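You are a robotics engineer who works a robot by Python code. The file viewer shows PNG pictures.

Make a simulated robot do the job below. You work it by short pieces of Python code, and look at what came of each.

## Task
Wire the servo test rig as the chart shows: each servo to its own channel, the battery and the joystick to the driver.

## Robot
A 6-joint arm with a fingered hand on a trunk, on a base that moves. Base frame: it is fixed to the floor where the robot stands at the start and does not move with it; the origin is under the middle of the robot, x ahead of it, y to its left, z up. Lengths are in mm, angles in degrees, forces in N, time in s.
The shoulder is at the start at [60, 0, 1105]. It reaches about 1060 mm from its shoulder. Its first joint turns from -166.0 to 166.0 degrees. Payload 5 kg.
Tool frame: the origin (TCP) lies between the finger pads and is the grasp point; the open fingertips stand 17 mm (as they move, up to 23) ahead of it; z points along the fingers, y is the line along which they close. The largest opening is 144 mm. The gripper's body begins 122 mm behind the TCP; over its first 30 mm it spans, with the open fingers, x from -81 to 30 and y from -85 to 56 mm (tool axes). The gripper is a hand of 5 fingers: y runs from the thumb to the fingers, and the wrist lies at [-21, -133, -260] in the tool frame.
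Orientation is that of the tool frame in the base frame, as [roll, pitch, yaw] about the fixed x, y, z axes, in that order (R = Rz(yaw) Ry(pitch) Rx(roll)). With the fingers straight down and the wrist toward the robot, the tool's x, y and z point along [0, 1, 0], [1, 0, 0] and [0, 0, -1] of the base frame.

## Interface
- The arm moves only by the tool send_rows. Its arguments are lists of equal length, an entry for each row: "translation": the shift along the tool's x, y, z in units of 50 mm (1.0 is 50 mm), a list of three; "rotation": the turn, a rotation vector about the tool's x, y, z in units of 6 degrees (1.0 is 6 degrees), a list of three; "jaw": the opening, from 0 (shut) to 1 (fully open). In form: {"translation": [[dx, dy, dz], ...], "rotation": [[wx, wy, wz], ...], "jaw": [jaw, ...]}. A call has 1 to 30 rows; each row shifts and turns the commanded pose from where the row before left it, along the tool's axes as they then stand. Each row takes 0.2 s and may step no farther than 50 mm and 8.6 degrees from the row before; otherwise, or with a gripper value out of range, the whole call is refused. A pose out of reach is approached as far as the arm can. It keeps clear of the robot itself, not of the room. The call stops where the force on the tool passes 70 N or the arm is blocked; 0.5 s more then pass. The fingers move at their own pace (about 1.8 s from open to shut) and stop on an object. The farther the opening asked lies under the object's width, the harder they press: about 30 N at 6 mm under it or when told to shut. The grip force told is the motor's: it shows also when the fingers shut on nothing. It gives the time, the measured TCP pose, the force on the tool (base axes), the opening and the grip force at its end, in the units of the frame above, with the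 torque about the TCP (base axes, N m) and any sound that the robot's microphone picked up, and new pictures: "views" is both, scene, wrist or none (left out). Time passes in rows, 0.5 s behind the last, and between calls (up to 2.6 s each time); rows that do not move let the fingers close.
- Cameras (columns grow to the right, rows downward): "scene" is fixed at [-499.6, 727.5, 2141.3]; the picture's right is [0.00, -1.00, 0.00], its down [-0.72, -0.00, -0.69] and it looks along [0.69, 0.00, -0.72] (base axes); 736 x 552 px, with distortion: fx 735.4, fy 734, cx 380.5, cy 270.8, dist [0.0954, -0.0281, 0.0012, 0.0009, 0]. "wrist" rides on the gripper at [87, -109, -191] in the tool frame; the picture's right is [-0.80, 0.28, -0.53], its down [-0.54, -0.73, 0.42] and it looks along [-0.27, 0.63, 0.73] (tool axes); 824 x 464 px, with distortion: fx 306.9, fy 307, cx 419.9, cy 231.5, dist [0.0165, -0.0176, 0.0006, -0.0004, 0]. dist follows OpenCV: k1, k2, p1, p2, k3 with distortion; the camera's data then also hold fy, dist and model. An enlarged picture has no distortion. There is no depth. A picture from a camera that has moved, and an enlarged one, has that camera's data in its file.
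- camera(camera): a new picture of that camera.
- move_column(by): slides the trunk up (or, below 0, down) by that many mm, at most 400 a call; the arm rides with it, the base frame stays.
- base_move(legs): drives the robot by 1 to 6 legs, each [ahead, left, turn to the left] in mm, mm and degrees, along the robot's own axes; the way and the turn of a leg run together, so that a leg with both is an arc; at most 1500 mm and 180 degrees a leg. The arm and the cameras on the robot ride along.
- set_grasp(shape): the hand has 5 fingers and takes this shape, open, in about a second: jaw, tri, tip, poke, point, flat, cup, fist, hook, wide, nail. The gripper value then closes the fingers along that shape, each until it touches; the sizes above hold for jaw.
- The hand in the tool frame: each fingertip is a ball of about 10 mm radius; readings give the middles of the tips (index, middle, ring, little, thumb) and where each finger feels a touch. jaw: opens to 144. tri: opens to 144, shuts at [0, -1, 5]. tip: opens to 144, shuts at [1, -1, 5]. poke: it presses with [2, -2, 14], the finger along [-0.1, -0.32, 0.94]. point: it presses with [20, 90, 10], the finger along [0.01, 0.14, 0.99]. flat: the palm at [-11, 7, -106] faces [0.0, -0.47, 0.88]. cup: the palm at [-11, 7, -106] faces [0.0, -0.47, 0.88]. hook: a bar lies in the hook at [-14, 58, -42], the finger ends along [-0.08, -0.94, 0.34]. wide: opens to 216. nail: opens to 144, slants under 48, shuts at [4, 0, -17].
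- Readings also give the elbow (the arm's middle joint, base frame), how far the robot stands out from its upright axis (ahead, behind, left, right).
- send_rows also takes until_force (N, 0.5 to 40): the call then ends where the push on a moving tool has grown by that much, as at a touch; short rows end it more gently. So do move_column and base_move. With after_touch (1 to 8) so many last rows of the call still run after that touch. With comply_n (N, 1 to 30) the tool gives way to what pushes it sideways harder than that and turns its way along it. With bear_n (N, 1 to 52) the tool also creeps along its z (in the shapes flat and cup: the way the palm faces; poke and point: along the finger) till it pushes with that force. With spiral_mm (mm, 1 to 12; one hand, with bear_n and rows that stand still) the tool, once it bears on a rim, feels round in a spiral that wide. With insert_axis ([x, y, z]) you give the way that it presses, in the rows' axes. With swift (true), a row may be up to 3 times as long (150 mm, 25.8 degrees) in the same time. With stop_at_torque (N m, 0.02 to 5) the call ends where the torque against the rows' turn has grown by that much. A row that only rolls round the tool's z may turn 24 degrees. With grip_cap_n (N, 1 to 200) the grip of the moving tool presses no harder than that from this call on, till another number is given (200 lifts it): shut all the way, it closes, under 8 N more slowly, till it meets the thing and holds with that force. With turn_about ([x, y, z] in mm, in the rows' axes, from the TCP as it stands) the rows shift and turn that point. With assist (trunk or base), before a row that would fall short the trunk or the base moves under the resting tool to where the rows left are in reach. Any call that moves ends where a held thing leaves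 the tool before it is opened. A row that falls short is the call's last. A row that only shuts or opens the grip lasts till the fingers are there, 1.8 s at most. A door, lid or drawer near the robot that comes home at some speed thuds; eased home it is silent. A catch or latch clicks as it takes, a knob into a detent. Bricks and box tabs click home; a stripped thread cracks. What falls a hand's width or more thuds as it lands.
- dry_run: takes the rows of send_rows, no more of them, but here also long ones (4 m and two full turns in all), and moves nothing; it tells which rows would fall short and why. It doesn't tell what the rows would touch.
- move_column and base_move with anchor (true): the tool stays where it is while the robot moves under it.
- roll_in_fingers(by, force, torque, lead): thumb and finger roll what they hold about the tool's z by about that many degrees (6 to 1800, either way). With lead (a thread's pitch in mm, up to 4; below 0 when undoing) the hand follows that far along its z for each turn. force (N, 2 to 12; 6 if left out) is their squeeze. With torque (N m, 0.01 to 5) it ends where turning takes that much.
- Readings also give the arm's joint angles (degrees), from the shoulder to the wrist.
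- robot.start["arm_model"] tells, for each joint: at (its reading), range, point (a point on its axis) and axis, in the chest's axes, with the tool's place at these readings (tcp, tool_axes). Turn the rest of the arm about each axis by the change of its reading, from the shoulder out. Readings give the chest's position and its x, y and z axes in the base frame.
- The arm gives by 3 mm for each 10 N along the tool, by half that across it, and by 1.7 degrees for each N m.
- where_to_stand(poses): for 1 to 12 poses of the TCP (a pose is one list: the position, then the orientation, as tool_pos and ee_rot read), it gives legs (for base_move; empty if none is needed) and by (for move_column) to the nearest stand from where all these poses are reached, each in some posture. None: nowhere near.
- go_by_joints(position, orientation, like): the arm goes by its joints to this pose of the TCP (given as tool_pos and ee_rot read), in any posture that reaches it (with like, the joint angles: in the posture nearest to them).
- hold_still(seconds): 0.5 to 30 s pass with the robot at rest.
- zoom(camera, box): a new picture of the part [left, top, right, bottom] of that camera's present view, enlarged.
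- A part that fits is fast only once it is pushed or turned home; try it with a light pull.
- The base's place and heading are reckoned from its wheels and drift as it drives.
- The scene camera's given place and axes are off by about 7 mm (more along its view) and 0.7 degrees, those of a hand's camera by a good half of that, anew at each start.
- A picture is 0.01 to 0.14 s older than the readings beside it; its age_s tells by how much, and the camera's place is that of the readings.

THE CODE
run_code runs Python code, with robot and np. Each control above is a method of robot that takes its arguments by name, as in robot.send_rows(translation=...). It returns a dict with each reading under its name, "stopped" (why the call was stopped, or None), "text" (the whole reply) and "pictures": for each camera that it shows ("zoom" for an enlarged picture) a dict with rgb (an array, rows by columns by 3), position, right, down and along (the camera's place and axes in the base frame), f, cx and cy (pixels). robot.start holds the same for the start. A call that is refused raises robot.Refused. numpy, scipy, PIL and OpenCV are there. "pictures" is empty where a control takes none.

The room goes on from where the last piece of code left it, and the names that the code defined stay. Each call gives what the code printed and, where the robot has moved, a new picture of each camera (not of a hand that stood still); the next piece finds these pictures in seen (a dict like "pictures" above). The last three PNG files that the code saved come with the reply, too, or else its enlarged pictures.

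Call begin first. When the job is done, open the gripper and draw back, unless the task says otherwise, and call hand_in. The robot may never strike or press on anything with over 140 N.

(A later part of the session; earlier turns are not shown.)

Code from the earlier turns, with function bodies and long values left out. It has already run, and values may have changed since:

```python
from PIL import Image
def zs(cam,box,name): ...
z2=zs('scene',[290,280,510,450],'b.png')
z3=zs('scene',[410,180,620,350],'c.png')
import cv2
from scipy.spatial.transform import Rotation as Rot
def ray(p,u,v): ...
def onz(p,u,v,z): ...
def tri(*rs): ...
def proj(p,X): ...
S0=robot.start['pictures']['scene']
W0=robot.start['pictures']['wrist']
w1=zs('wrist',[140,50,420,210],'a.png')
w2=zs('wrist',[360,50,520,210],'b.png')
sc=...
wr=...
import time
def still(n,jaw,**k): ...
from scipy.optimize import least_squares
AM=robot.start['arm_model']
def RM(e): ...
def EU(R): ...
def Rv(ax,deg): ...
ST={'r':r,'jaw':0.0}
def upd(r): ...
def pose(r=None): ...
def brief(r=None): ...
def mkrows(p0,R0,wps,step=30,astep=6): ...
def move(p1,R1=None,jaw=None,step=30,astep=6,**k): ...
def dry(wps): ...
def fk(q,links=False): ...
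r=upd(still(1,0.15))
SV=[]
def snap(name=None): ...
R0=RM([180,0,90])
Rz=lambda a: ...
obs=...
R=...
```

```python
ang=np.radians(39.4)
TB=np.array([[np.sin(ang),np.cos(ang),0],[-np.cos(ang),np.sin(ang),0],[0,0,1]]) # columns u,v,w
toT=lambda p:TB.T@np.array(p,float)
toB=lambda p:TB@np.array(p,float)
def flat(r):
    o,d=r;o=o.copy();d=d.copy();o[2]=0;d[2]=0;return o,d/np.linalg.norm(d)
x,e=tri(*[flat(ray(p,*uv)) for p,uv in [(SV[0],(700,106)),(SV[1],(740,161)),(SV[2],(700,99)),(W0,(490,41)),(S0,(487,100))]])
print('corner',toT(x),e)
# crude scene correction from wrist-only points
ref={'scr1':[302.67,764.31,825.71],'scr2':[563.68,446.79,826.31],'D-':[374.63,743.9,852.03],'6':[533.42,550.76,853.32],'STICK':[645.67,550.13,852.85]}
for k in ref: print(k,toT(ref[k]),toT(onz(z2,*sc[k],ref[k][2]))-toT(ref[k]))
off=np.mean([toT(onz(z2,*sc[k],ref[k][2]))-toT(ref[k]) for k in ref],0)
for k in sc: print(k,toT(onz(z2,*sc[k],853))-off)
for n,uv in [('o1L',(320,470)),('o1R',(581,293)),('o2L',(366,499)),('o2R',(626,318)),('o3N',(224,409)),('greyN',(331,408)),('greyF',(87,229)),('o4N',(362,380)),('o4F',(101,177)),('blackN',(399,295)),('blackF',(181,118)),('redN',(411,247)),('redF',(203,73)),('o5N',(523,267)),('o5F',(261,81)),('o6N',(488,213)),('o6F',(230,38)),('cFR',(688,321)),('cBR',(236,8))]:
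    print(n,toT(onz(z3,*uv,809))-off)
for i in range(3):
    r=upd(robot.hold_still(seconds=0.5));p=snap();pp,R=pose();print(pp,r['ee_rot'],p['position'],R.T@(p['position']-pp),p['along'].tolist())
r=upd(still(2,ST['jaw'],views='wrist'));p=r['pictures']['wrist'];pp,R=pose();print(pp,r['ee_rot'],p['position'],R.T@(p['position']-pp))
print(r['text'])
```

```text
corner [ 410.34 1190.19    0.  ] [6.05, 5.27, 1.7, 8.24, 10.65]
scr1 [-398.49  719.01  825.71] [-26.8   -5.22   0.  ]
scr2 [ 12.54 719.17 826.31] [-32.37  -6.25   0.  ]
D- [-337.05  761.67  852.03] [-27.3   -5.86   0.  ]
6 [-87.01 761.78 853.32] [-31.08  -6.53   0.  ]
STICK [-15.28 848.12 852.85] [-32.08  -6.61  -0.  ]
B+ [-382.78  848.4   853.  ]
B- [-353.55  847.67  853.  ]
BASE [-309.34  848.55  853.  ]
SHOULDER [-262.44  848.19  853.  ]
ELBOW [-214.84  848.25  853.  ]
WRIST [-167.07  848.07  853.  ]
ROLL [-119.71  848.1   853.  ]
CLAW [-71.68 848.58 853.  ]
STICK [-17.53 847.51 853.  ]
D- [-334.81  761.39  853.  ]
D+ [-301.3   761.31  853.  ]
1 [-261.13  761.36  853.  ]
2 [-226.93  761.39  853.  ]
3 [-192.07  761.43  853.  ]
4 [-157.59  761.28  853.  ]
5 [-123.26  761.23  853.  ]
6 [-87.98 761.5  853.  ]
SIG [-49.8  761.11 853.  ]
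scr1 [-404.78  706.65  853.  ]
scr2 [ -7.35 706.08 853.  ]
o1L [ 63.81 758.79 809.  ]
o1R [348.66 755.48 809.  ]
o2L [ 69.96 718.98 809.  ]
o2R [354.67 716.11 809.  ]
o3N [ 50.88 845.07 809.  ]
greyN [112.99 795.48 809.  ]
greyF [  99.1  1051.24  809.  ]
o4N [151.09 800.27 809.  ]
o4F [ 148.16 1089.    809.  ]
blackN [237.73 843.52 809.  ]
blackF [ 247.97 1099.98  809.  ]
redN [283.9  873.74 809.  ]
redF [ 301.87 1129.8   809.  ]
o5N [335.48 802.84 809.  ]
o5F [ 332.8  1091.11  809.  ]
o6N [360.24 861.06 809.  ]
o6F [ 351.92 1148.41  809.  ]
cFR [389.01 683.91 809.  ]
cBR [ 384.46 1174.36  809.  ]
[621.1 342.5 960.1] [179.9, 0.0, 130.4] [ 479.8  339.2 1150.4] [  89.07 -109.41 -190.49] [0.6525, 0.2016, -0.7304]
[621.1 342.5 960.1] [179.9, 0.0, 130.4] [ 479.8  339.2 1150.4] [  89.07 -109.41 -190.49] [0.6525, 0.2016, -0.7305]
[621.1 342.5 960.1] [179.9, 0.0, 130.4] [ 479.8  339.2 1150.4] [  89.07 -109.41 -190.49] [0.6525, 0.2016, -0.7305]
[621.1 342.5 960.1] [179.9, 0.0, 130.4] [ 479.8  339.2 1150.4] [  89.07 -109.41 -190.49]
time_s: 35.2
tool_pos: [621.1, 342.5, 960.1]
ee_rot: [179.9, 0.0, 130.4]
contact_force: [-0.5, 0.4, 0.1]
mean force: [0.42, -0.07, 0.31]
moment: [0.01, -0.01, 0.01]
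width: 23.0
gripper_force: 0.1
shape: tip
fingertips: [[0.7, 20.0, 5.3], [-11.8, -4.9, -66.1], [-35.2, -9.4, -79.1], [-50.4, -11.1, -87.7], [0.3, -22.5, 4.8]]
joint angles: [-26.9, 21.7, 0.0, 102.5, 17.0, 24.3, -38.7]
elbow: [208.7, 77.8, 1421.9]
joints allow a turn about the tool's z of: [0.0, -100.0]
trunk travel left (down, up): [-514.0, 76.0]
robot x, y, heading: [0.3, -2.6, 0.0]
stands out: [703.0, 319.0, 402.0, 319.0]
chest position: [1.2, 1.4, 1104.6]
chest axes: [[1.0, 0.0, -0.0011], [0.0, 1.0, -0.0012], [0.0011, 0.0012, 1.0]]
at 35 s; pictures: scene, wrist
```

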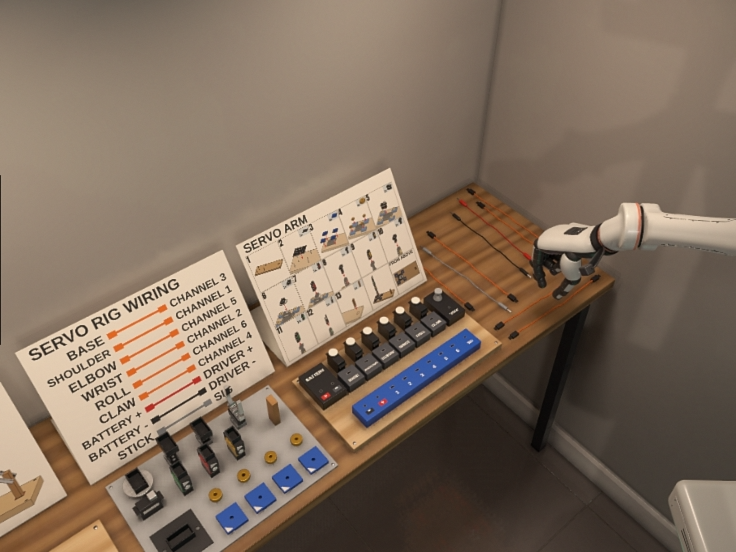

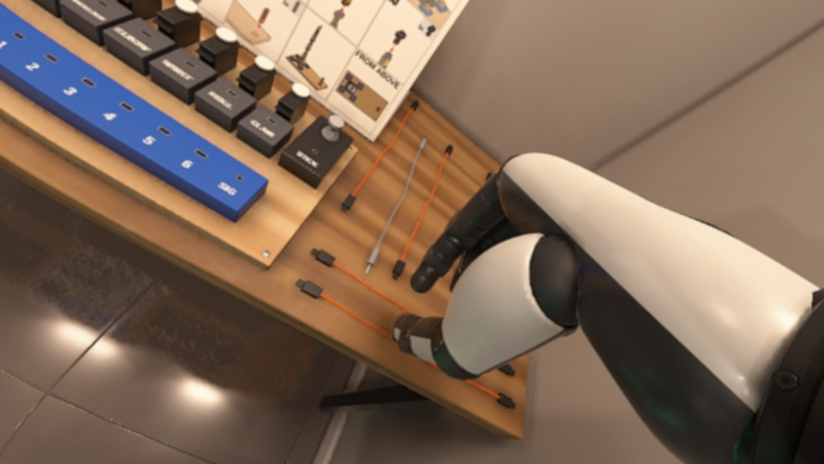

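```python
AX=np.array(AM['axis'],float);PT=np.array(AM['point'],float);AT=np.array(AM['at'],float);RNG=np.array(AM['range'],float)
J=[0,1,3,4,5,6]
for i in J: AX[i]/=np.linalg.norm(AX[i])
KK=[np.array([[0,-a[2],a[1]],[a[2],0,-a[0]],[-a[1],a[0],0]]) for a in AX]
TCP0=np.array(AM['tcp'],float);U_,_,V_=np.linalg.svd(np.array(AM['tool_axes']).T);RT0=U_@V_
def fkj(q):
    R=np.eye(3);t=np.zeros(3);pts=[];axs=[]
    for i in J:
        pts.append(R@PT[i]+t);axs.append(R@AX[i])
        a=np.radians(q[i]-AT[i]);Ri=np.eye(3)+np.sin(a)*KK[i]+(1-np.cos(a))*KK[i]@KK[i]
        t=R@(PT[i]-Ri@PT[i])+t;R=R@Ri
    return R@TCP0+t,R@RT0,np.array(pts),np.array(axs)
def logR(R):
    return Rot.from_matrix(R).as_rotvec()
def ik(p,R,q0,it=60):
    q=np.array(q0,float)
    for k in range(it):
        pp,RR,pts,axs=fkj(q)
        e=np.r_[(p-pp)/300,logR(R@RR.T)]
        if np.linalg.norm(e)<1e-4: break
        Jm=np.vstack([np.cross(axs,pp-pts).T/300,axs.T])
        dq=Jm.T@np.linalg.solve(Jm@Jm.T+1e-4*np.eye(6),e)
        m=np.abs(dq).max()
        if m>.4:dq*=.4/m
        q[J]+=np.degrees(dq)
    q=(q+180)%360-180
    return q,np.linalg.norm(e)
def margin(q): return min(min(q[i]-RNG[i,0],RNG[i,1]-q[i]) for i in J)
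rng=np.random.default_rng(0)
def allik(p,R,n=14):
    out=[]
    for k in range(n):
        q0=np.array([-np.degrees(np.arctan2(p[1],p[0]-60))+rng.uniform(-30,30),rng.uniform(0,50),0,rng.uniform(50,120),rng.uniform(-160,160),rng.uniform(-150,150),rng.uniform(-160,160)])
        q,e=ik(p,R,q0,40)
        if e<1e-3 and margin(q)>0 and not any(np.abs(q-o).max()<2 for o in out): out.append(q)
    return out
def Rpick(adeg,th):
    # plug direction in table frame at angle adeg from +u, hand elevation th
    a=np.array([np.cos(np.radians(adeg)),np.sin(np.radians(adeg)),0]);w=np.array([0,0,1.]);s,c=np.sin(np.radians(th)),np.cos(np.radians(th))
    z=c*a-s*w;x=s*a+c*w
    return np.c_[x,np.cross(z,x),z]
def Rins(th,yaw=0):
    s,c=np.sin(np.radians(th)),np.cos(np.radians(th))
    return Rz(yaw)@np.c_[[0,-c,-s],[-1,0,0],[0,s,-c]]
def test(base,hz,cases,head=0):
    Rc=Rz(head)
    for n,p,R in cases:
        pc=Rc.T@(toB(p)-toB([base[0],base[1],hz]));Rcc=Rc.T@TB@R
        print('  ',n,[np.round(q[J]).astype(int).tolist() for q in sorted(allik(pc,Rcc),key=lambda q:q[5])])
cases=[('o2L',[70,719,815],Rpick(180,45)),('greyF',[99,1051,815],Rpick(90,50)),('redF',[302,1130,815],Rpick(90,50)),('greyN',[113,795,815],Rpick(-90,50)),('o3Nv',[51,845,815],Rpick(-90,90)),
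('B+',[-383,848,868],Rins(45)),('D-',[-335,762,868],Rins(45)),('CLAW',[-70,848,868],Rins(45)),('SIG',[-50,762,868],Rins(45)),('hangL',[-300,670,740],Rins(45)),('hangR',[-80,670,740],Rins(45))]
t0=time.time()
for base in [(0,150),(0,280),(-200,250)]:
    print(base);test(base,1105,cases)
print(time.time()-t0)
```

```text
(0, 150)
   o2L [[-9, 41, 117, -74, -61, 103], [-9, 41, 117, 73, 61, -110]]
   greyF [[-46, 63, 66, 119, -50, -2], [-46, 63, 66, -87, 50, 151]]
   redF []
   greyN []
   o3Nv [[-27, 57, 65, -117, -84, 85], [-27, 57, 65, 14, 84, -144]]
   B+ [[-70, 41, 97, -41, -21, -18], [-70, 41, 97, 128, 21, 151]]
   D- [[-71, 30, 117, -24, -29, -32], [-71, 30, 117, 141, 29, 133]]
   CLAW [[-37, 32, 114, -67, -46, -5], [-37, 32, 114, 89, 46, 151]]
   SIG [[-33, 24, 129, -61, -50, -13], [-33, 24, 129, 92, 50, 140]]
   hangL [[-73, 43, 129, 0, -55, -42], [-73, 43, 129, 151, 55, 109]]
   hangR [[-37, 41, 138, -32, -64, -41], [-37, 41, 138, 113, 64, 104]]
(0, 280)
   o2L [[2, 33, 135, -75, -65, 90], [2, 33, 135, 70, 65, -125]]
   greyF [[-47, 47, 99, 102, -49, 22]]
   redF [[-28, 57, 78, 97, -34, 0], [-28, 57, 78, -100, 34, 163]]
   greyN [[-22, 65, 63, -112, -123, 122], [-22, 65, 63, -17, 123, -143]]
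   o3Nv [[-24, 40, 98, -119, -71, 68], [-24, 40, 98, 22, 71, -152]]
   B+ [[-79, 29, 119, -8, -28, -42], [-79, 29, 119, 158, 28, 124]]
   D- [[-81, 20, 136, 2, -37, -46], [-81, 20, 136, 163, 37, 115]]
   CLAW [[-36, 19, 137, -55, -50, -19], [-36, 19, 137, 98, 50, 135]]
   SIG []
   hangL [[-89, 40, 144, 22, -70, -40], [-89, 40, 144, 164, 70, 102]]
   hangR []
(-200, 250)
   o2L [[17, 46, 104, -94, -76, 113], [17, 46, 104, 43, 76, -110]]
   greyF [[-27, 51, 91, 85, -34, 13]]
   redF [[-13, 74, 45, 127, -24, -48], [-13, 74, 45, -65, 24, 120]]
   greyN []
   o3Nv [[-8, 54, 71, -120, -93, 73], [-8, 54, 71, 4, 93, -162]]
   B+ [[-53, 23, 130, -41, -41, -23], [-53, 23, 130, 117, 41, 136]]
   D- [[-47, 14, 146, -39, -48, -27], [-47, 14, 146, 116, 48, 127]]
   CLAW [[-9, 28, 121, -82, -64, -4], [-9, 28, 121, 63, 64, 142]]
   SIG [[0, 22, 132, -85, -68, -9], [0, 22, 132, 58, 68, 134]]
   hangL []
   hangR [[7, 40, 140, -75, -65, -42], [7, 40, 140, 69, 65, 103]]
5.682732820510864
at 35 s; pictures: none, as the robot has not moved
```

```python
move(toB([60,560,1020]));brief()
b=toB([0,170,0]);r=upd(robot.base_move(legs=[[float(b[0]),float(b[1])+2.6,0]]));brief();print(r['robot x, y, heading'],r['chest position'],r['chest axes'])
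def chest(r=None):
    r=r or ST['r'];return np.array(r['chest position'],float),np.array(r['chest axes'],float).T
def ikT(pT,RT,q0=None):
    c,Rc=chest()
    return ik(Rc.T@(toB(pT)-c),Rc.T@TB@RT,ST['r']['joint angles'] if q0 is None else q0)
def allT(pT,RT):
    c,Rc=chest();return allik(Rc.T@(toB(pT)-c),Rc.T@TB@RT)
def poseT(r=None):
    p,R=pose(r);return toT(p),TB.T@R
def moveT(pT,RT=None,**k):
    return move(toB(pT),None if RT is None else TB@RT,**k)
print(poseT())
print(allT([-100,720,1000],Rins(30)))
```

```text
t 36.9 pos [470.9, 308.9, 1020.7] rot [179.5, 0.2, 130.2] F [0.2, -0.2, 0.1] w 23.0 g 0.0 q [-32.6, -4.8, 0.0, 126.2, 6.1, 25.1, -24.2] stop None
t 38.6 pos [604.3, 421.6, 1020.0] rot [179.8, 0.2, 130.3] F [0.5, -1.2, 0.5] w 23.0 g 0.1 q [-32.5, -4.5, 0.0, 125.9, 6.0, 25.7, -24.5] stop None
[129.5, 111.8, 0.1] [134.0, 114.3, 1103.7] [[1.0, -0.0017, -0.0005], [0.0017, 1.0, -0.0011], [0.0005, 0.0011, 1.0]]
(array([  57.78,  734.57, 1020.  ]), array([[-1.  , -0.02,  0.  ],
       [-0.02,  1.  ,  0.  ],
       [-0.  ,  0.  , -1.  ]]))
[array([ -39.98,   -0.02,    0.  ,  127.95,   50.82,   48.75, -158.59]), array([ -39.97,   -0.01,    0.  ,  127.96, -103.64,  -48.76,   46.95])]
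at 39 s; pictures: scene, wrist
```

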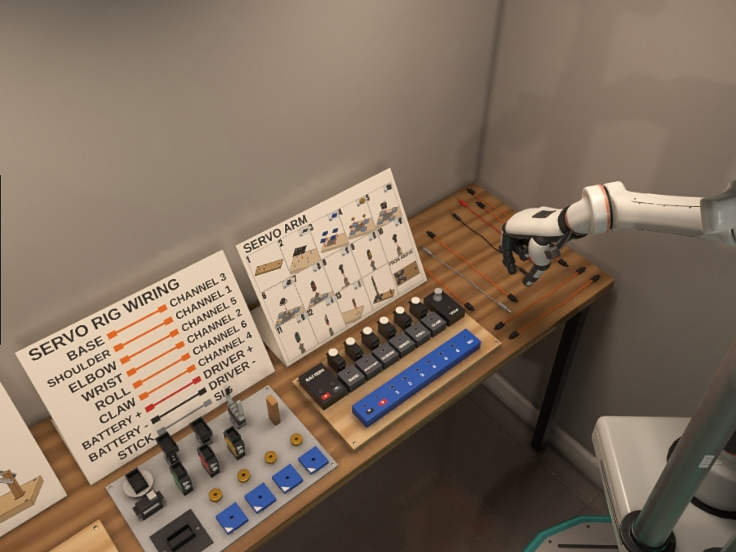

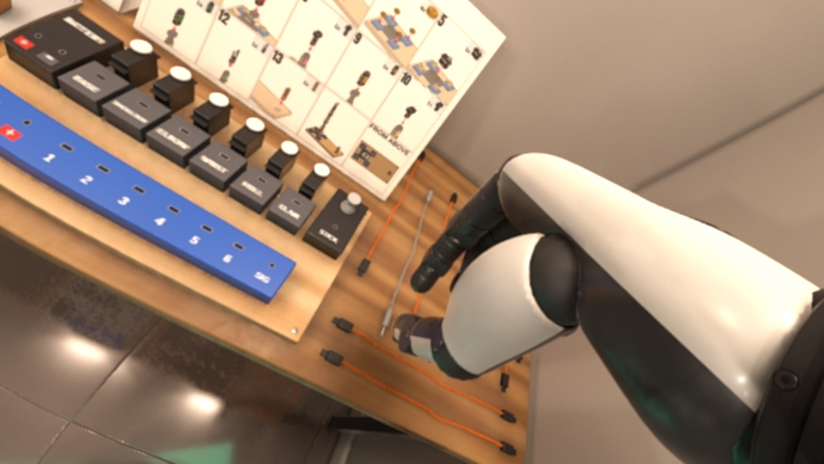

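```python
def projN(p,X):
    X=np.atleast_2d(X)-p['position']
    c=np.c_[X@p['right'],X@p['down'],X@p['along']]
    x=c[:,0]/c[:,2];y=c[:,1]/c[:,2]
    if 'dist' in p:
        k1,k2,p1,p2,k3=p['dist'];r2=x*x+y*y;f=1+k1*r2+k2*r2*r2
        x,y=x*f+2*p1*x*y+p2*(r2+2*x*x),y*f+p1*(r2+2*y*y)+2*p2*x*y
    return np.c_[p['f']*x+p['cx'],p.get('fy',p['f'])*y+p['cy']]
def rect(p,cT,hu,hv,res=0.1,e1=(1,0,0),e2=(0,1,0)):
    us=np.arange(-hu,hu+1e-6,res);vs=np.arange(hv,-hv-1e-6,-res)
    U,V=np.meshgrid(us,vs)
    X=np.array(cT,float)+U.reshape(-1,1)*np.array(e1)+V.reshape(-1,1)*np.array(e2)
    m=projN(p,X@TB.T).reshape(*U.shape,2).astype(np.float32)
    return cv2.remap(p['rgb'],m[...,0],m[...,1],cv2.INTER_CUBIC)
def zoom_at(cam,full,XT,w):
    W,H=(824,464) if cam=='wrist' else (736,552)
    c=projN(full,toB(XT))[0];h=w*H/W
    l=float(np.clip(c[0]-w/2,0,W-w));t=float(np.clip(c[1]-h/2,0,H-h))
    return robot.zoom(camera=cam,box=[int(l),int(t),int(l+w),int(t+h)])['pictures']['zoom']
def save(im,n): Image.fromarray(im).save(n)
SK={'B+':(-384,848),'B-':(-354,848),'BASE':(-310,848),'SHOULDER':(-263,848),'ELBOW':(-215,848),'WRIST':(-167,848),'ROLL':(-119,848),'CLAW':(-71,848),'STICK':(-15,848),
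'D-':(-337,762),'D+':(-303,762),'1':(-262,762),'2':(-227,762),'3':(-192,762),'4':(-157,762),'5':(-122,762),'6':(-87,762),'SIG':(-48,762)}
SK={k:np.array([*v,853.]) for k,v in SK.items()}
f=snap()
za=zoom_at('wrist',f,[-150,805,853],300)
save(za['rgb'],'a.png')
save(rect(za,[-160,805,853],140,70,0.25),'b.png')
fs=robot.camera(camera='scene')['pictures']['scene']
zb=zoom_at('scene',fs,[-200,805,853],200)
save(rect(zb,[-230,800,853],220,110,0.35),'c.png')
```

```text
at 39 s; pictures: a.png, b.png, c.png
```

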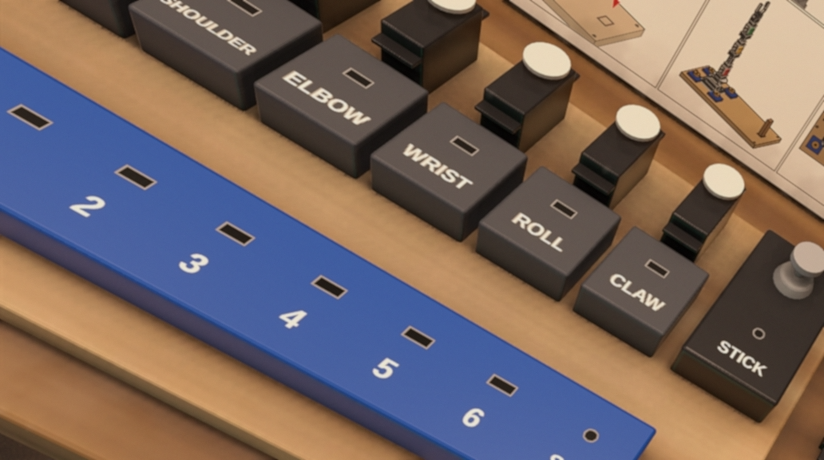

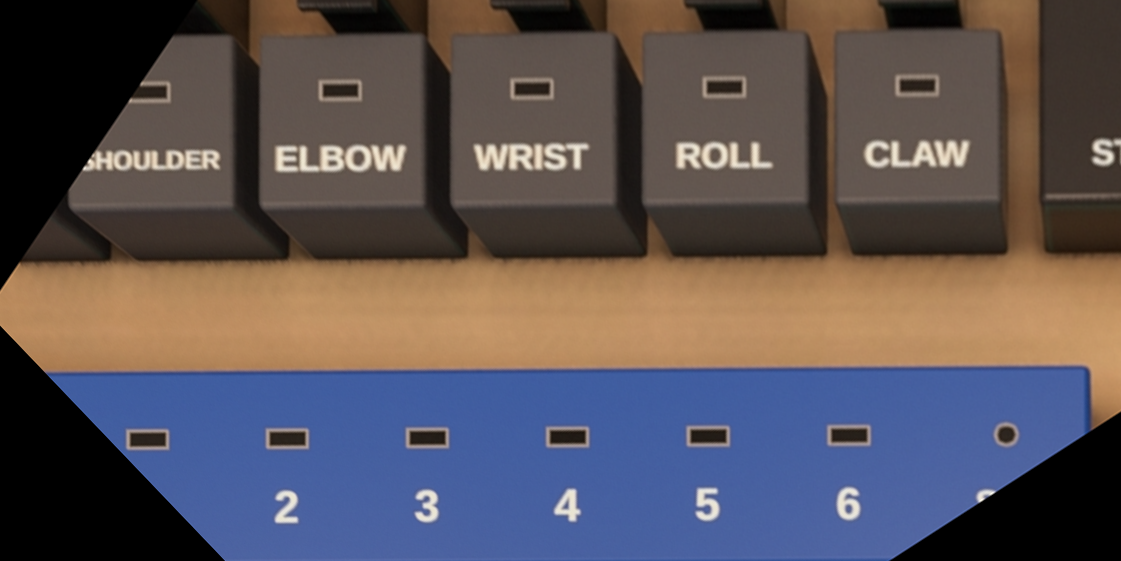

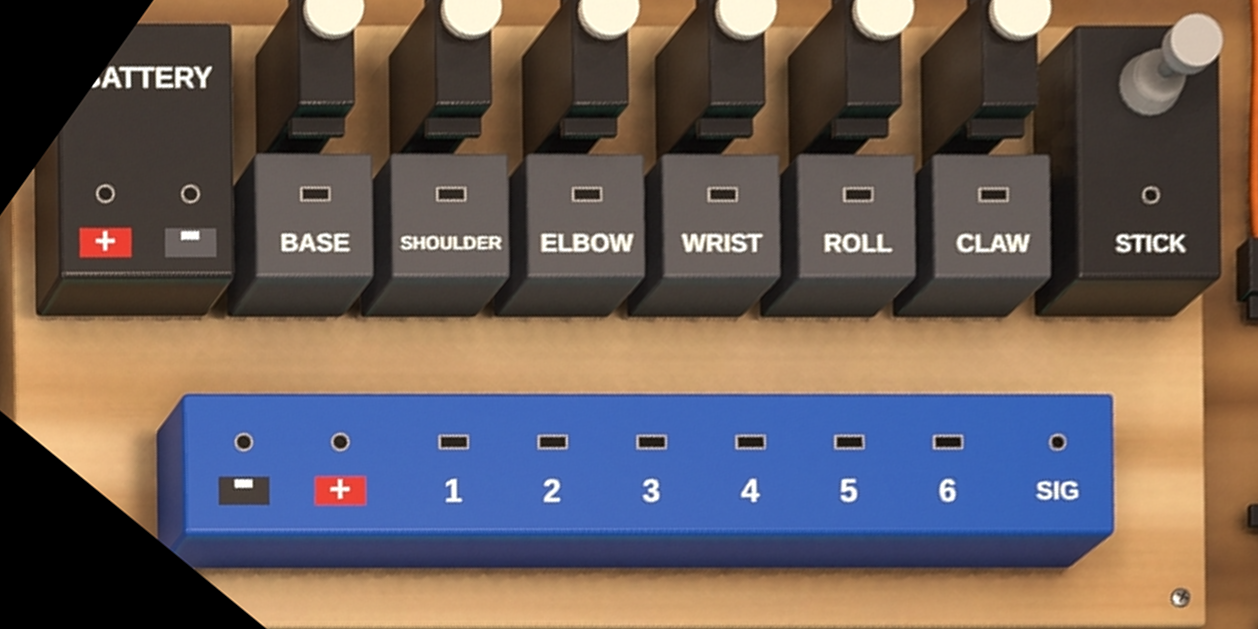

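```python
ROUND={'B+','B-','STICK','D-','D+','SIG'}
def templ(rd,res=0.1):
    xs=np.arange(-7,7+1e-6,res);ys=np.arange(-4.5,4.5+1e-6,res);X,Y=np.meshgrid(xs,ys)
    if rd: rr=np.hypot(X,Y);inn=rr<2.4;out=rr<3.2
    else: inn=(abs(X)<4.6)&(abs(Y)<2.0);out=(abs(X)<5.4)&(abs(Y)<2.8)
    t=np.full(X.shape,0.35,np.float32);t[out]=1;t[inn]=0
    return cv2.GaussianBlur(t,(0,0),3)
TM={True:templ(True),False:templ(False)}
def detect(p,k,guess,s=10):
    im=rect(p,guess,7+s,4.5+s,0.1)[...,0].astype(np.float32)
    c=cv2.matchTemplate(im,TM[k in ROUND],cv2.TM_CCOEFF_NORMED)
    _,m,_,(x,y)=cv2.minMaxLoc(c)
    return np.array(guess)+[x*.1-s,s-y*.1,0],m
def camvec(p,XT):
    X=toB(XT)-p['position'];c=np.array([X@p['right'],X@p['down'],X@p['along']]);return c[:2]/c[2]
def campose(p):
    M=np.c_[p['right'],p['down'],p['along']];U_,_,V_=np.linalg.svd(M);return np.array(p['position'],float),U_@V_
VIEWS=[]
def survey(cam='wrist',offs=(0,0,0),w=200,keys=None,store=True):
    f=robot.camera(camera=cam)['pictures'][cam];H,W=f['rgb'].shape[:2]
    out={};zsn=[]
    for k in keys or SK:
        g=SK[k]+offs;c=projN(f,toB(g))[0]
        if (toB(g)-f['position'])@f['along']<50 or not(12<c[0]<W-12 and 12<c[1]<H-12):continue
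        z=None
        for zz in zsn:
            cc=projN(zz,toB(g))[0];h,w_=zz['rgb'].shape[:2]
            if 80<cc[0]<w_-80 and 80<cc[1]<h-80:z=zz
        if z is None: z=zoom_at(cam,f,g,w);zsn.append(z)
        X,m=detect(z,k,g)
        if m>0.72: out[k]=(camvec(z,X),m,X)
    v={'cam':cam,'pose':campose(f),'obs':out,'tool':pose()}
    if store: VIEWS.append(v)
    print(len(out),{k:(np.round(o[2][:2]-SK[k][:2],1).tolist(),round(o[1],2)) for k,o in out.items()})
    return v
survey();survey('scene',offs=(-30,-6,0),w=125)
def gobj(pT,RT,like):
    return upd(robot.go_by_joints(position=toB(pT).tolist(),orientation=EU(TB@RT).tolist(),like=[float(x) for x in like]))
q,e=ikT([-100,720,1020],Rins(30),[-40,0,0,128,-103,-49,47]);print(q,e)
r=gobj([-100,720,1020],Rins(30),q);brief();upd(still(2,ST['jaw']));survey()
```

```text
17 {'B+': ([0.2, 3.1], 0.86), 'B-': ([0.0, 3.2], 0.86), 'BASE': ([-0.5, 3.7], 0.87), 'SHOULDER': ([0.2, 4.1], 0.87), 'ELBOW': ([0.0, 4.5], 0.88), 'WRIST': ([-0.1, 4.8], 0.9), 'ROLL': ([0.0, 5.2], 0.9), 'CLAW': ([0.3, 5.7], 0.91), 'STICK': ([0.7, 6.0], 0.76), 'D+': ([0.0, 3.0], 0.93), '1': ([-1.1, 3.3], 0.78), '2': ([-1.2, 3.5], 0.78), '3': ([-1.2, 3.7], 0.81), '4': ([-1.2, 3.9], 0.83), '5': ([-1.0, 4.1], 0.83), '6': ([-0.8, 4.3], 0.84), 'SIG': ([-0.5, 4.5], 0.84)}
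17 {'B+': ([-29.3, -5.9], 0.88), 'B-': ([-29.6, -6.0], 0.87), 'BASE': ([-29.9, -5.9], 0.84), 'SHOULDER': ([-29.3, -6.0], 0.84), 'ELBOW': ([-29.7, -6.0], 0.84), 'WRIST': ([-30.2, -6.0], 0.84), 'ROLL': ([-30.8, -6.1], 0.84), 'CLAW': ([-31.5, -6.1], 0.84), 'D-': ([-27.9, -6.8], 0.91), 'D+': ([-28.1, -6.7], 0.91), '1': ([-29.5, -6.7], 0.74), '2': ([-29.8, -6.7], 0.74), '3': ([-30.2, -6.7], 0.75), '4': ([-30.5, -6.7], 0.75), '5': ([-31.0, -6.7], 0.74), '6': ([-31.4, -6.7], 0.74), 'SIG': ([-32.0, -6.8], 0.73)}
[ -39.98   -1.85    0.    126.73 -106.1   -50.46   51.45] 4.006456208716075e-06
t 42.6 pos [493.2, 535.2, 1019.1] rot [180.0, 30.1, -140.8] F [-0.5, -0.2, 0.5] w 23.0 g 0.0 q [-39.9, -2.0, 0.0, 127.0, -105.9, -50.3, 51.2] stop None
0 {}
at 43 s; pictures: scene, wrist, 083_zoom.png, 084_zoom.png, 085_zoom.png
```

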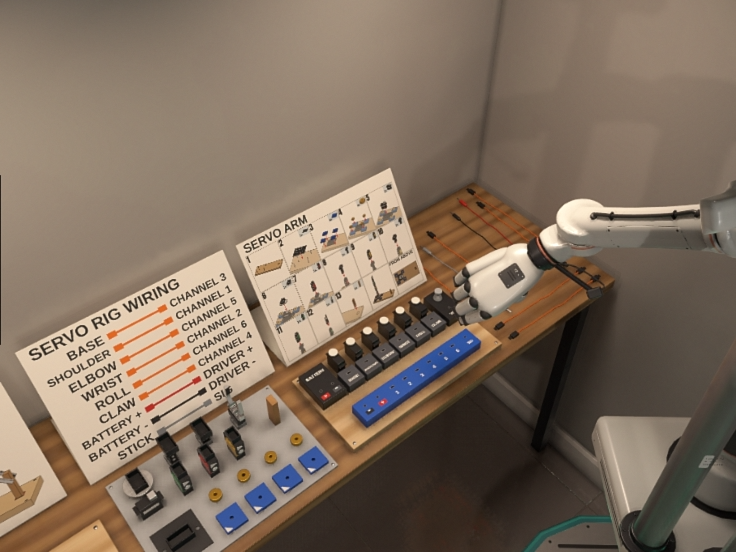

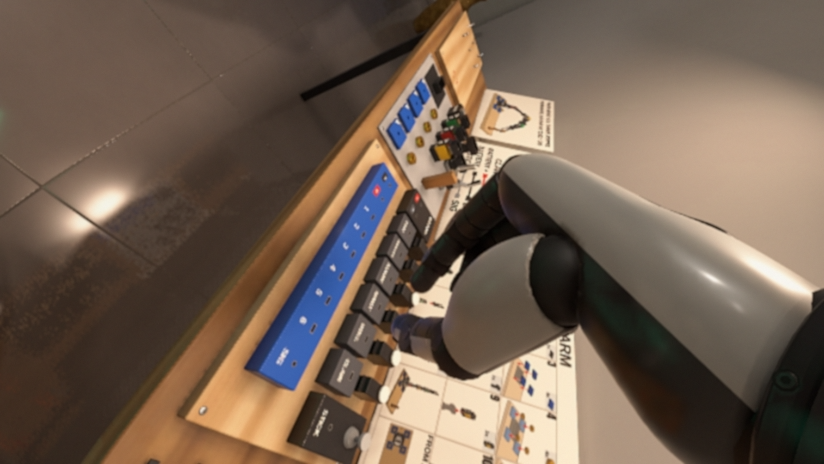

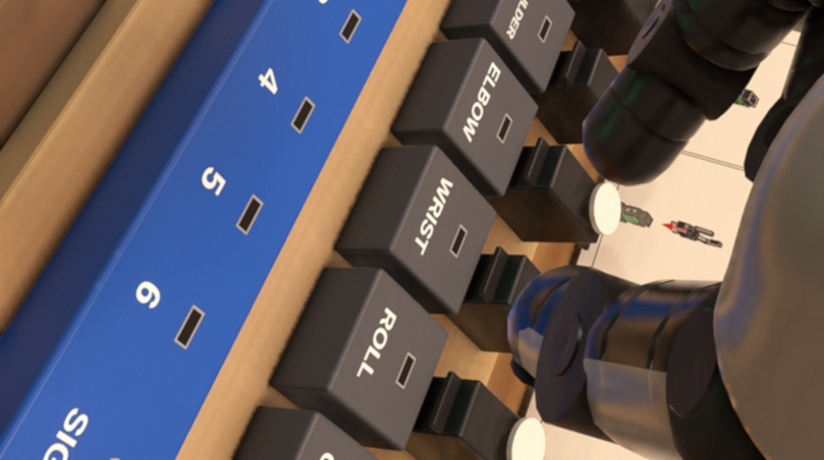

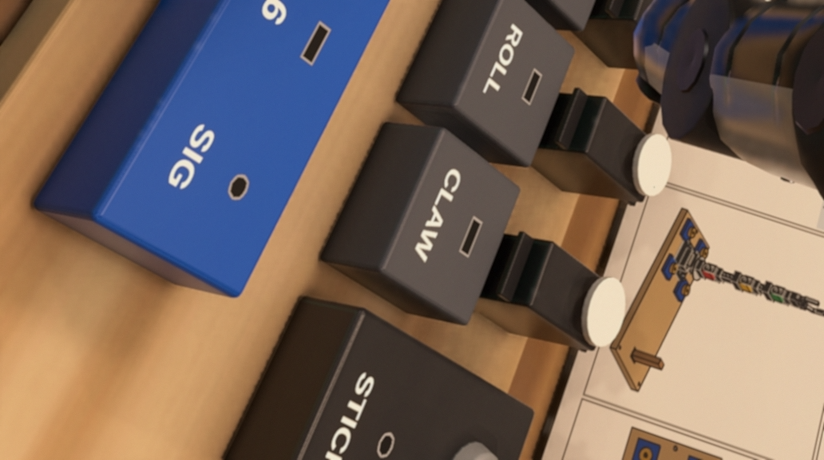

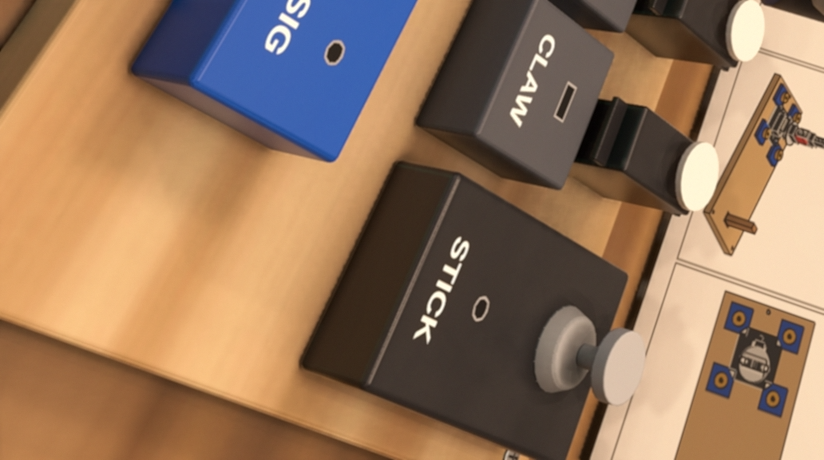

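```python
f=snap()
za=zoom_at('wrist',f,[-120,805,853],300)
im=rect(za,[-120,805,853],120,70,0.25).copy()
for k,g in SK.items(): cv2.circle(im,(int((g[0]+240)/.25),int((875-g[1])/.25)),4,(255,0,0),-1)
save(im,'a.png')
for k in ['6','ROLL','SIG']: print(k,detect(za,k,SK[k],20))
```

```text
6 (array([-96.9, 781.6, 853. ]), 0.790876030921936)
ROLL (array([-115.8,  854.3,  853. ]), 0.3319767415523529)
SIG (array([-56.7, 781.7, 853. ]), 0.7748823165893555)
at 43 s; pictures: a.png
```

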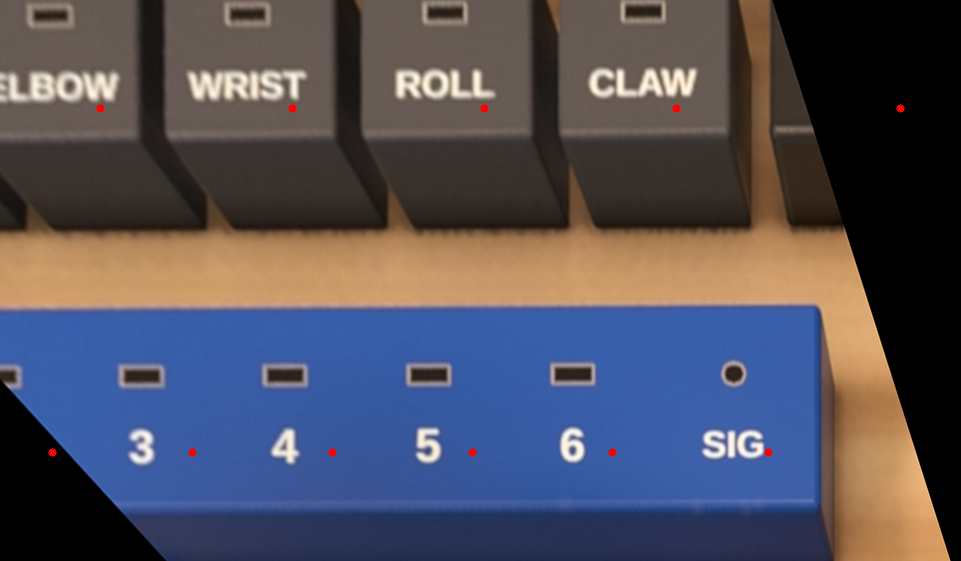

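```python
VIEWS.pop()
survey(offs=(-11,21,0))
CAL={'wrist':np.zeros(6),'scene':np.zeros(6)}
KEYS=list(SK)
def corr(cam,pos,M,c=None):
    c=CAL[cam] if c is None else c
    return pos+M@c[:3], M@Rot.from_rotvec(np.radians(c[3:])).as_matrix()
def fix(p,cam):
    pos,M=corr(cam,*campose(p));q=dict(p);q['raw']=campose(p)
    q['position']=pos;q['right'],q['down'],q['along']=M.T;return q
def BA(verbose=True,jit=(0.3,0.05)):
    wv=[v for v in VIEWS if v['cam']=='wrist']
    x0=np.r_[CAL['wrist'],CAL['scene'],np.concatenate([SK[k][:2] for k in KEYS]),np.mean([SK[k][2] for k in KEYS]),np.zeros(6*len(wv))]
    def res(x,det=False):
        out=[];rep=[];P={k:toB([x[12+2*i],x[13+2*i],x[48]]) for i,k in enumerate(KEYS)};j=49
        for v in VIEWS:
            c=x[:6] if v['cam']=='wrist' else x[6:12]
            if v['cam']=='wrist': c=c+x[j:j+6];j+=6
            pos,M=corr(v['cam'],*v['pose'],c);e=[]
            for k,o in v['obs'].items():
                d=M.T@(P[k]-pos);e+=list((d[:2]/d[2]-o[0])*d[2])
            out+=list(np.array(e)/0.15);rep.append(np.sqrt(np.mean(np.square(e))) if e else 0)
        out+=list(x[:3]/5)+list(x[3:6]/.6)+list(x[6:9]/10)+list(x[9:12]/1)
        out+=list((x[49:].reshape(-1,6)/np.repeat(jit,3)).ravel())
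        return np.array(rep) if det else np.array(out)
    s=least_squares(res,x0,loss='soft_l1',f_scale=2);x=s.x
    CAL['wrist']=x[:6];CAL['scene']=x[6:12]
    for i,k in enumerate(KEYS): SK[k]=np.array([x[12+2*i],x[13+2*i],x[48]])
    sd=np.sqrt(np.diag(np.linalg.inv(s.jac.T@s.jac)))
    if verbose: print('wrist',x[:6],sd[:6],'\nscene',x[6:12],'z',x[48],sd[48],'SIG',SK['SIG'],'\nrms',res(x,True),'\njit',np.abs(x[49:].reshape(-1,6)).max(0))
def survey(cam='wrist',w=200,keys=None,store=True,s=8):
    f=fix(robot.camera(camera=cam)['pictures'][cam],cam);H,W=f['rgb'].shape[:2]
    out={};zsn=[]
    for k in keys or SK:
        g=SK[k];c=projN(f,toB(g))[0]
        if (toB(g)-f['position'])@f['along']<50 or not(12<c[0]<W-12 and 12<c[1]<H-12):continue
        z=None
        for zz in zsn:
            cc=projN(zz,toB(g))[0];h,w_=zz['rgb'].shape[:2]
            if 70<cc[0]<w_-70 and 70<cc[1]<h-70:z=zz
        if z is None: z=fix(zoom_at(cam,f,g,w),cam);zsn.append(z)
        X,m=detect(z,k,g,s)
        if m>0.68: out[k]=(camvec(z,X),m,X)
    v={'cam':cam,'pose':f['raw'],'obs':out,'tool':pose()}
    if store and out: VIEWS.append(v)
    if out:
        d=np.array([o[2][:2]-SK[k][:2] for k,o in out.items()]);print(len(out),'offset',d.mean(0),'sd',d.std(0))
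    else: print('none')
    return v
BA()
save(f['rgb'][::4,::4],'a.png')
for pT,RT in [([-200,740,960],Rins(10)),([-250,740,950],Rins(10,-50)),([-150,760,950],Rins(0,-85))]:
    t=dry([(toB(pT),TB@RT)]);print(t[:120],ikT(pT,RT))
    if 'every row' not in t: continue
    moveT(pT,RT);upd(still(3,ST['jaw']));brief();survey(s=12);BA()
```

```text
18 {'B+': ([-16.7, 22.1], 0.75), 'B-': ([-16.2, 22.2], 0.78), 'BASE': ([-15.5, 22.6], 0.91), 'SHOULDER': ([-13.5, 22.9], 0.93), 'ELBOW': ([-12.5, 23.3], 0.93), 'WRIST': ([-11.3, 23.7], 0.94), 'ROLL': ([-9.9, 24.1], 0.95), 'CLAW': ([-8.3, 24.5], 0.94), 'STICK': ([-6.4, 24.7], 0.83), 'D-': ([-14.3, 18.4], 0.77), 'D+': ([-13.9, 18.7], 0.79), '1': ([-14.2, 18.8], 0.77), '2': ([-13.5, 19.0], 0.78), '3': ([-12.7, 19.1], 0.79), '4': ([-11.9, 19.4], 0.81), '5': ([-11.0, 19.5], 0.8), '6': ([-10.0, 19.7], 0.81), 'SIG': ([-8.7, 19.7], 0.8)}
wrist [-2.61 -1.75 -4.54  0.63 -0.08  0.4 ] [3.31 0.88 3.94 0.21 0.06 0.18] 
scene [-5.19 -2.22 10.81  0.7   0.59 -0.22] z 862.3164858127384 5.75163725106466 SIG [-55.74 765.48 862.32] 
rms [0.04 0.04 0.04] 
jit [0.16 0.02 0.2  0.01 0.02 0.  ]
every row is in reach
fingertips at the last pose, as now bent (base frame): [[431.0, 638.0, 956.0], [448.0, 620.0, 1028 (array([ -51.26,   18.35,    0.  ,  107.28, -116.18,  -56.08,   81.46]), np.float64(3.625040996885908e-05))
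t 45.8 pos [445.6, 623.0, 962.1] rot [180.0, 9.8, -140.5] F [0.3, -0.9, 0.2] w 23.0 g 0.0 q [-50.9, 18.1, 0.0, 107.5, -116.1, -56.7, 81.6] stop None
8 offset [ 0.82 -1.42] sd [0.1  0.08]
wrist [-0.8  -1.89 -6.56  0.62 -0.07  0.38] [1.29 0.7  1.5  0.16 0.06 0.15] 
scene [-2.82 -3.28 13.59  0.73  0.59 -0.22] z 865.649756644572 1.7695590881308727 SIG [-54.7  764.37 865.65] 
rms [0.04 0.04 0.04 0.02] 
jit [0.23 0.08 0.15 0.02 0.01 0.01]
would fall short: row 3 (row 3: joint 4 at its end (1 is at the shoulder); short by 4.0 mm and 3.0 degrees; another post (array([-68.13,  12.41,   0.  , 117.19, 178.76, -14.18, 173.15]), np.float64(9.645173015993391e-07))
would fall short: row 4 (row 4: joint 4 at its end (1 is at the shoulder); short by 10.0 mm and 17.0 degrees; another po (array([ -60.06,    9.43,    0.  ,  121.06,  149.65,  -18.9 , -128.72]), np.float64(3.53720334013123e-05))
at 46 s; pictures: scene, wrist, a.png
```

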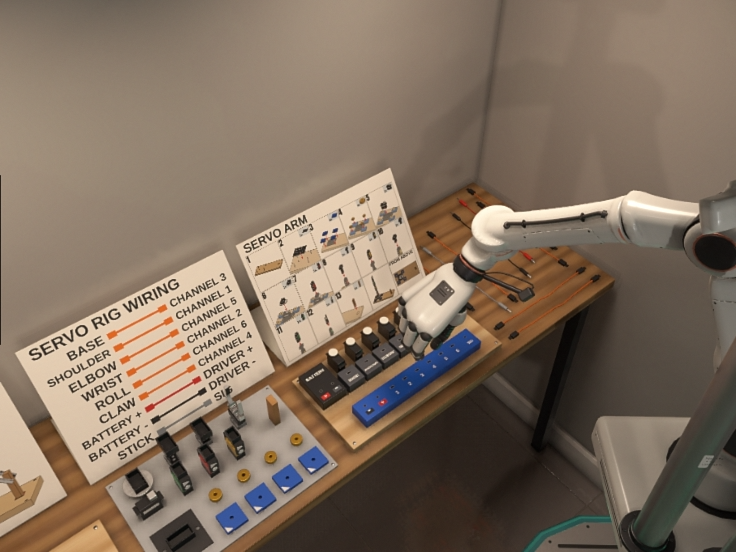

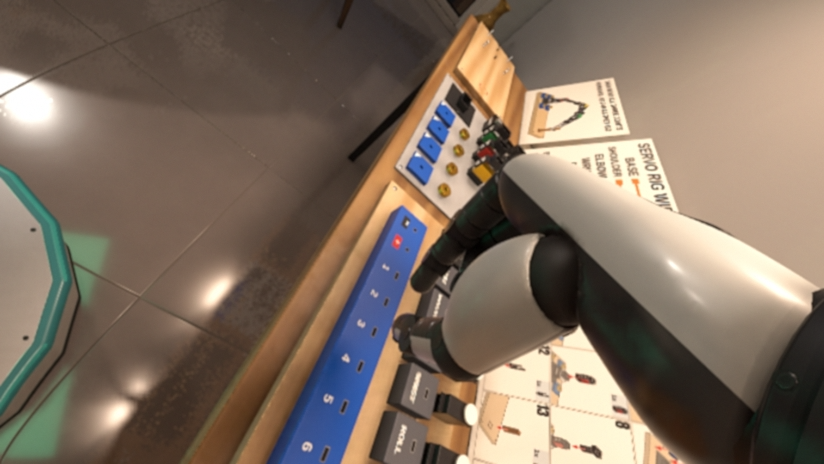

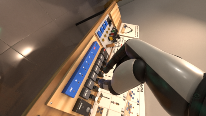

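```python
def interp(p0,R0,p1,R1,n):
    rv=logR(R0.T@R1)
    return [(p0+(np.array(p1)-p0)*t,R0@Rot.from_rotvec(rv*t).as_matrix()) for t in np.linspace(0,1,n+1)[1:]]
def chk(wps,start=None,q=None):
    p,R=start or poseT();q=np.array(ST['r']['joint angles'] if q is None else q,float);mm=1e9;mj=0;me=0;mu=-1e9;m6=1e9
    c,Rc=chest()
    for p1,R1 in wps:
        n=max(2,int(np.linalg.norm(np.array(p1)-p)/20),int(np.degrees(np.linalg.norm(logR(R.T@R1)))/4))
        for pp,RR in interp(p,R,p1,R1,n):
            q2,e=ikT(pp,RR,q);mj=max(mj,np.abs(q2-q).max());q=q2;mm=min(mm,margin(q));me=max(me,e);m6=min(m6,abs(q[5]))
            pts=(fkj(q)[2]@Rc.T+c)@TB;mu=max(mu,pts[2:,0].max(),(pp+RR@[87,-109,-191])[0]-30)
        p,R=np.array(p1,float),R1
    return dict(ok=bool(mm>1 and me<1e-3 and mj<25 and mu<345),margin=round(mm),jump=round(mj),err=round(me,4),umax=round(mu),q6min=round(m6),q=np.round(q))
for pT,RT in [([-250,760,980],Rins(45)),([-180,760,970],Rins(30,30)),([-60,800,980],Rins(40,-25)),([-150,740,1060],Rins(15,10)),([-20,740,960],Rpick(180,60)),([0,730,900],Rpick(180,45))]:
    c=chk([(pT,RT)]);print(c)
    if not c['ok']: continue
    moveT(pT,RT);upd(still(3,ST['jaw']));survey(s=8)
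BA();brief();print(poseT())
save(snap()['rgb'][::4,::4],'a.png')
```

```text
{'ok': True, 'margin': 18, 'jump': 17, 'err': np.float64(0.0001), 'umax': 6, 'q6min': 25, 'q': array([-62.,   8.,   0., 129., -59., -25.,  -3.])}
9 offset [-1.92  1.54] sd [0.2  0.22]
{'ok': True, 'margin': 20, 'jump': 13, 'err': np.float64(0.0001), 'umax': 22, 'q6min': 29, 'q': array([ -44.,   20.,    0.,  107., -105.,  -70.,   41.])}
14 offset [-0.79  0.63] sd [0.62 0.29]
{'ok': True, 'margin': 17, 'jump': 9, 'err': np.float64(0.0001), 'umax': 31, 'q6min': 18, 'q': array([-45.,   5.,   0., 130., -65., -18.,   8.])}
11 offset [-0.18  0.1 ] sd [0.1  0.13]
{'ok': True, 'margin': 19, 'jump': 20, 'err': np.float64(0.0001), 'umax': 31, 'q6min': 21, 'q': array([ -45.,   11.,    0.,  103., -116.,  -74.,   82.])}
14 offset [0.52 0.84] sd [0.21 0.22]
{'ok': True, 'margin': 18, 'jump': 2, 'err': np.float64(0.0), 'umax': 129, 'q6min': 38, 'q': array([-26.,   8.,   0., 129., -92., -38., 121.])}
17 offset [-0.69 -0.26] sd [0.07 0.09]
{'ok': True, 'margin': 18, 'jump': 8, 'err': np.float64(0.0), 'umax': 199, 'q6min': 44, 'q': array([-16.,  24.,   0., 128., -73., -57., 109.])}
18 offset [-0.89  0.38] sd [0.27 0.27]
wrist [-0.09 -2.27 -7.09  0.6  -0.1   0.44] [0.32 0.25 0.56 0.04 0.03 0.06] 
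scene [-5.31 -5.11  8.6   0.69  0.65 -0.18] z 866.0457767257976 0.49245488939667964 SIG [-54.78 764.47 866.05] 
rms [0.04 0.05 0.04 0.03 0.05 0.05 0.05 0.04 0.04 0.06] 
jit [0.3  0.28 0.71 0.08 0.06 0.11]
t 63.8 pos [563.2, 461.5, 899.8] rot [179.8, -44.7, 129.3] F [-0.7, -0.3, -0.5] w 23.0 g 0.0 q [-16.0, 23.8, 0.0, 128.1, -72.7, -57.4, 108.8] stop None
(array([  0.86, 728.13, 899.8 ]), array([[-0.71,  0.  , -0.7 ],
       [ 0.  ,  1.  ,  0.  ],
       [ 0.7 ,  0.  , -0.71]]))
at 64 s; pictures: scene, wrist, a.png
```

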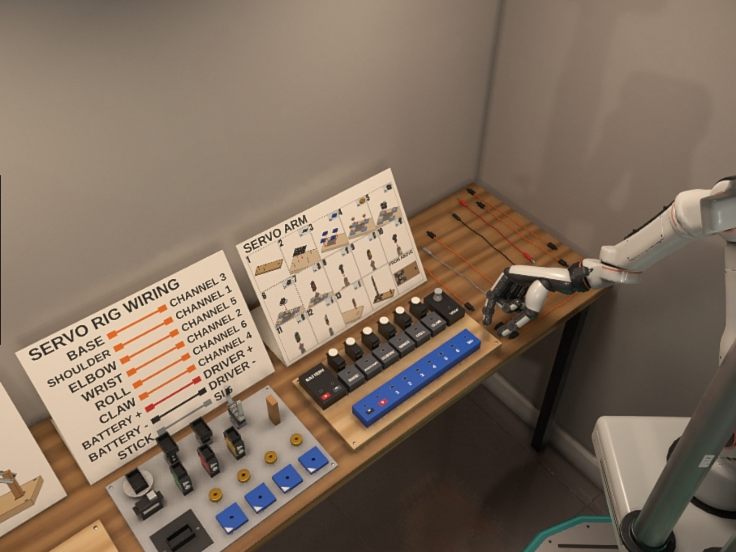

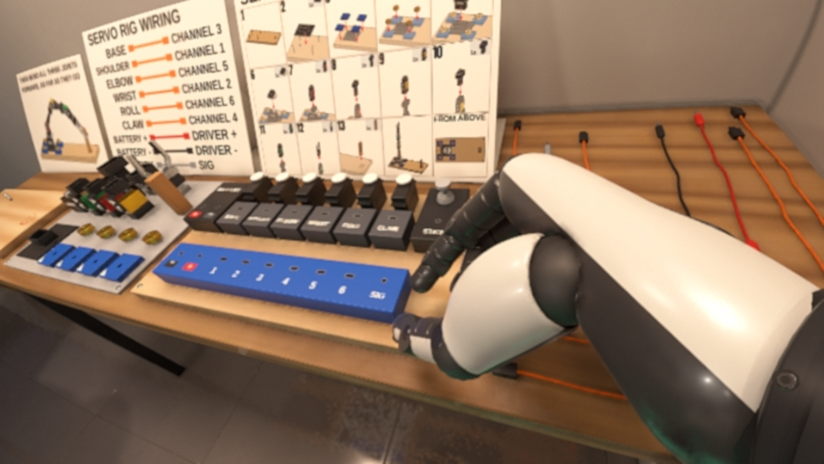

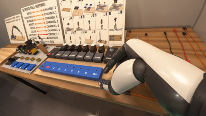

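```python
def cam(c): return fix(robot.camera(camera=c)['pictures'][c],c)
def zat(c,XT,w,f=None):
    f=f or cam(c);return fix(zoom_at(c,f,XT,w),c)
def rayT(p,u,v):
    o,d=ray(p,u,v);return toT(o),toT(d)
def onzT(p,u,v,z): return toT(onz(p,u,v,z))
for v in VIEWS:
    if v['cam']=='wrist':
        p,R=v['tool'];pos,M=corr('wrist',*v['pose']);print(R.T@(pos-p),Rot.from_matrix(R.T@M).as_rotvec(degrees=True))
print({k:np.round(v,1).tolist() for k,v in SK.items()})
zh=zat('scene',[50,730,920],125);save(zh['rgb'],'a.png')
zw=zat('wrist',[-330,1050,950],240);save(zw['rgb'],'b.png')
print(toT(zh['position']))
zq=zat('wrist',[300,1080,820],200);save(zq['rgb'],'c.png')
```

```text
[  89.84 -111.14 -196.8 ] [-34.47  46.69 142.4 ]
[  89.36 -111.23 -198.82] [-34.36  46.87 142.35]
[  90.99 -111.66 -196.23] [-34.49  46.72 142.35]
[  89.62 -112.54 -197.87] [-34.64  46.95 142.23]
[  89.46 -111.52 -198.74] [-34.59  46.61 142.37]
[  91.25 -109.87 -199.53] [-34.54  46.57 142.5 ]
[  90.09 -112.01 -197.72] [-34.63  46.72 142.17]
[  90.94 -111.52 -196.37] [-34.59  46.72 142.34]
[  91.8  -110.68 -196.09] [-34.48  46.87 142.45]
{'B+': [-389.3, 850.1, 866.0], 'B-': [-359.4, 850.2, 866.0], 'BASE': [-315.7, 850.4, 866.0], 'SHOULDER': [-267.9, 850.5, 866.0], 'ELBOW': [-220.2, 850.6, 866.0], 'WRIST': [-172.5, 850.8, 866.0], 'ROLL': [-124.7, 850.9, 866.0], 'CLAW': [-76.9, 851.1, 866.0], 'STICK': [-21.1, 851.1, 866.0], 'D-': [-341.3, 763.7, 866.0], 'D+': [-307.6, 763.8, 866.0], '1': [-267.8, 763.9, 866.0], '2': [-233.0, 764.1, 866.0], '3': [-198.1, 764.1, 866.0], '4': [-163.3, 764.3, 866.0], '5': [-128.5, 764.3, 866.0], '6': [-93.6, 764.5, 866.0], 'SIG': [-54.8, 764.5, 866.0]}
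[-877.28   86.54 2138.64]
at 64 s; pictures: a.png, b.png, c.png
```

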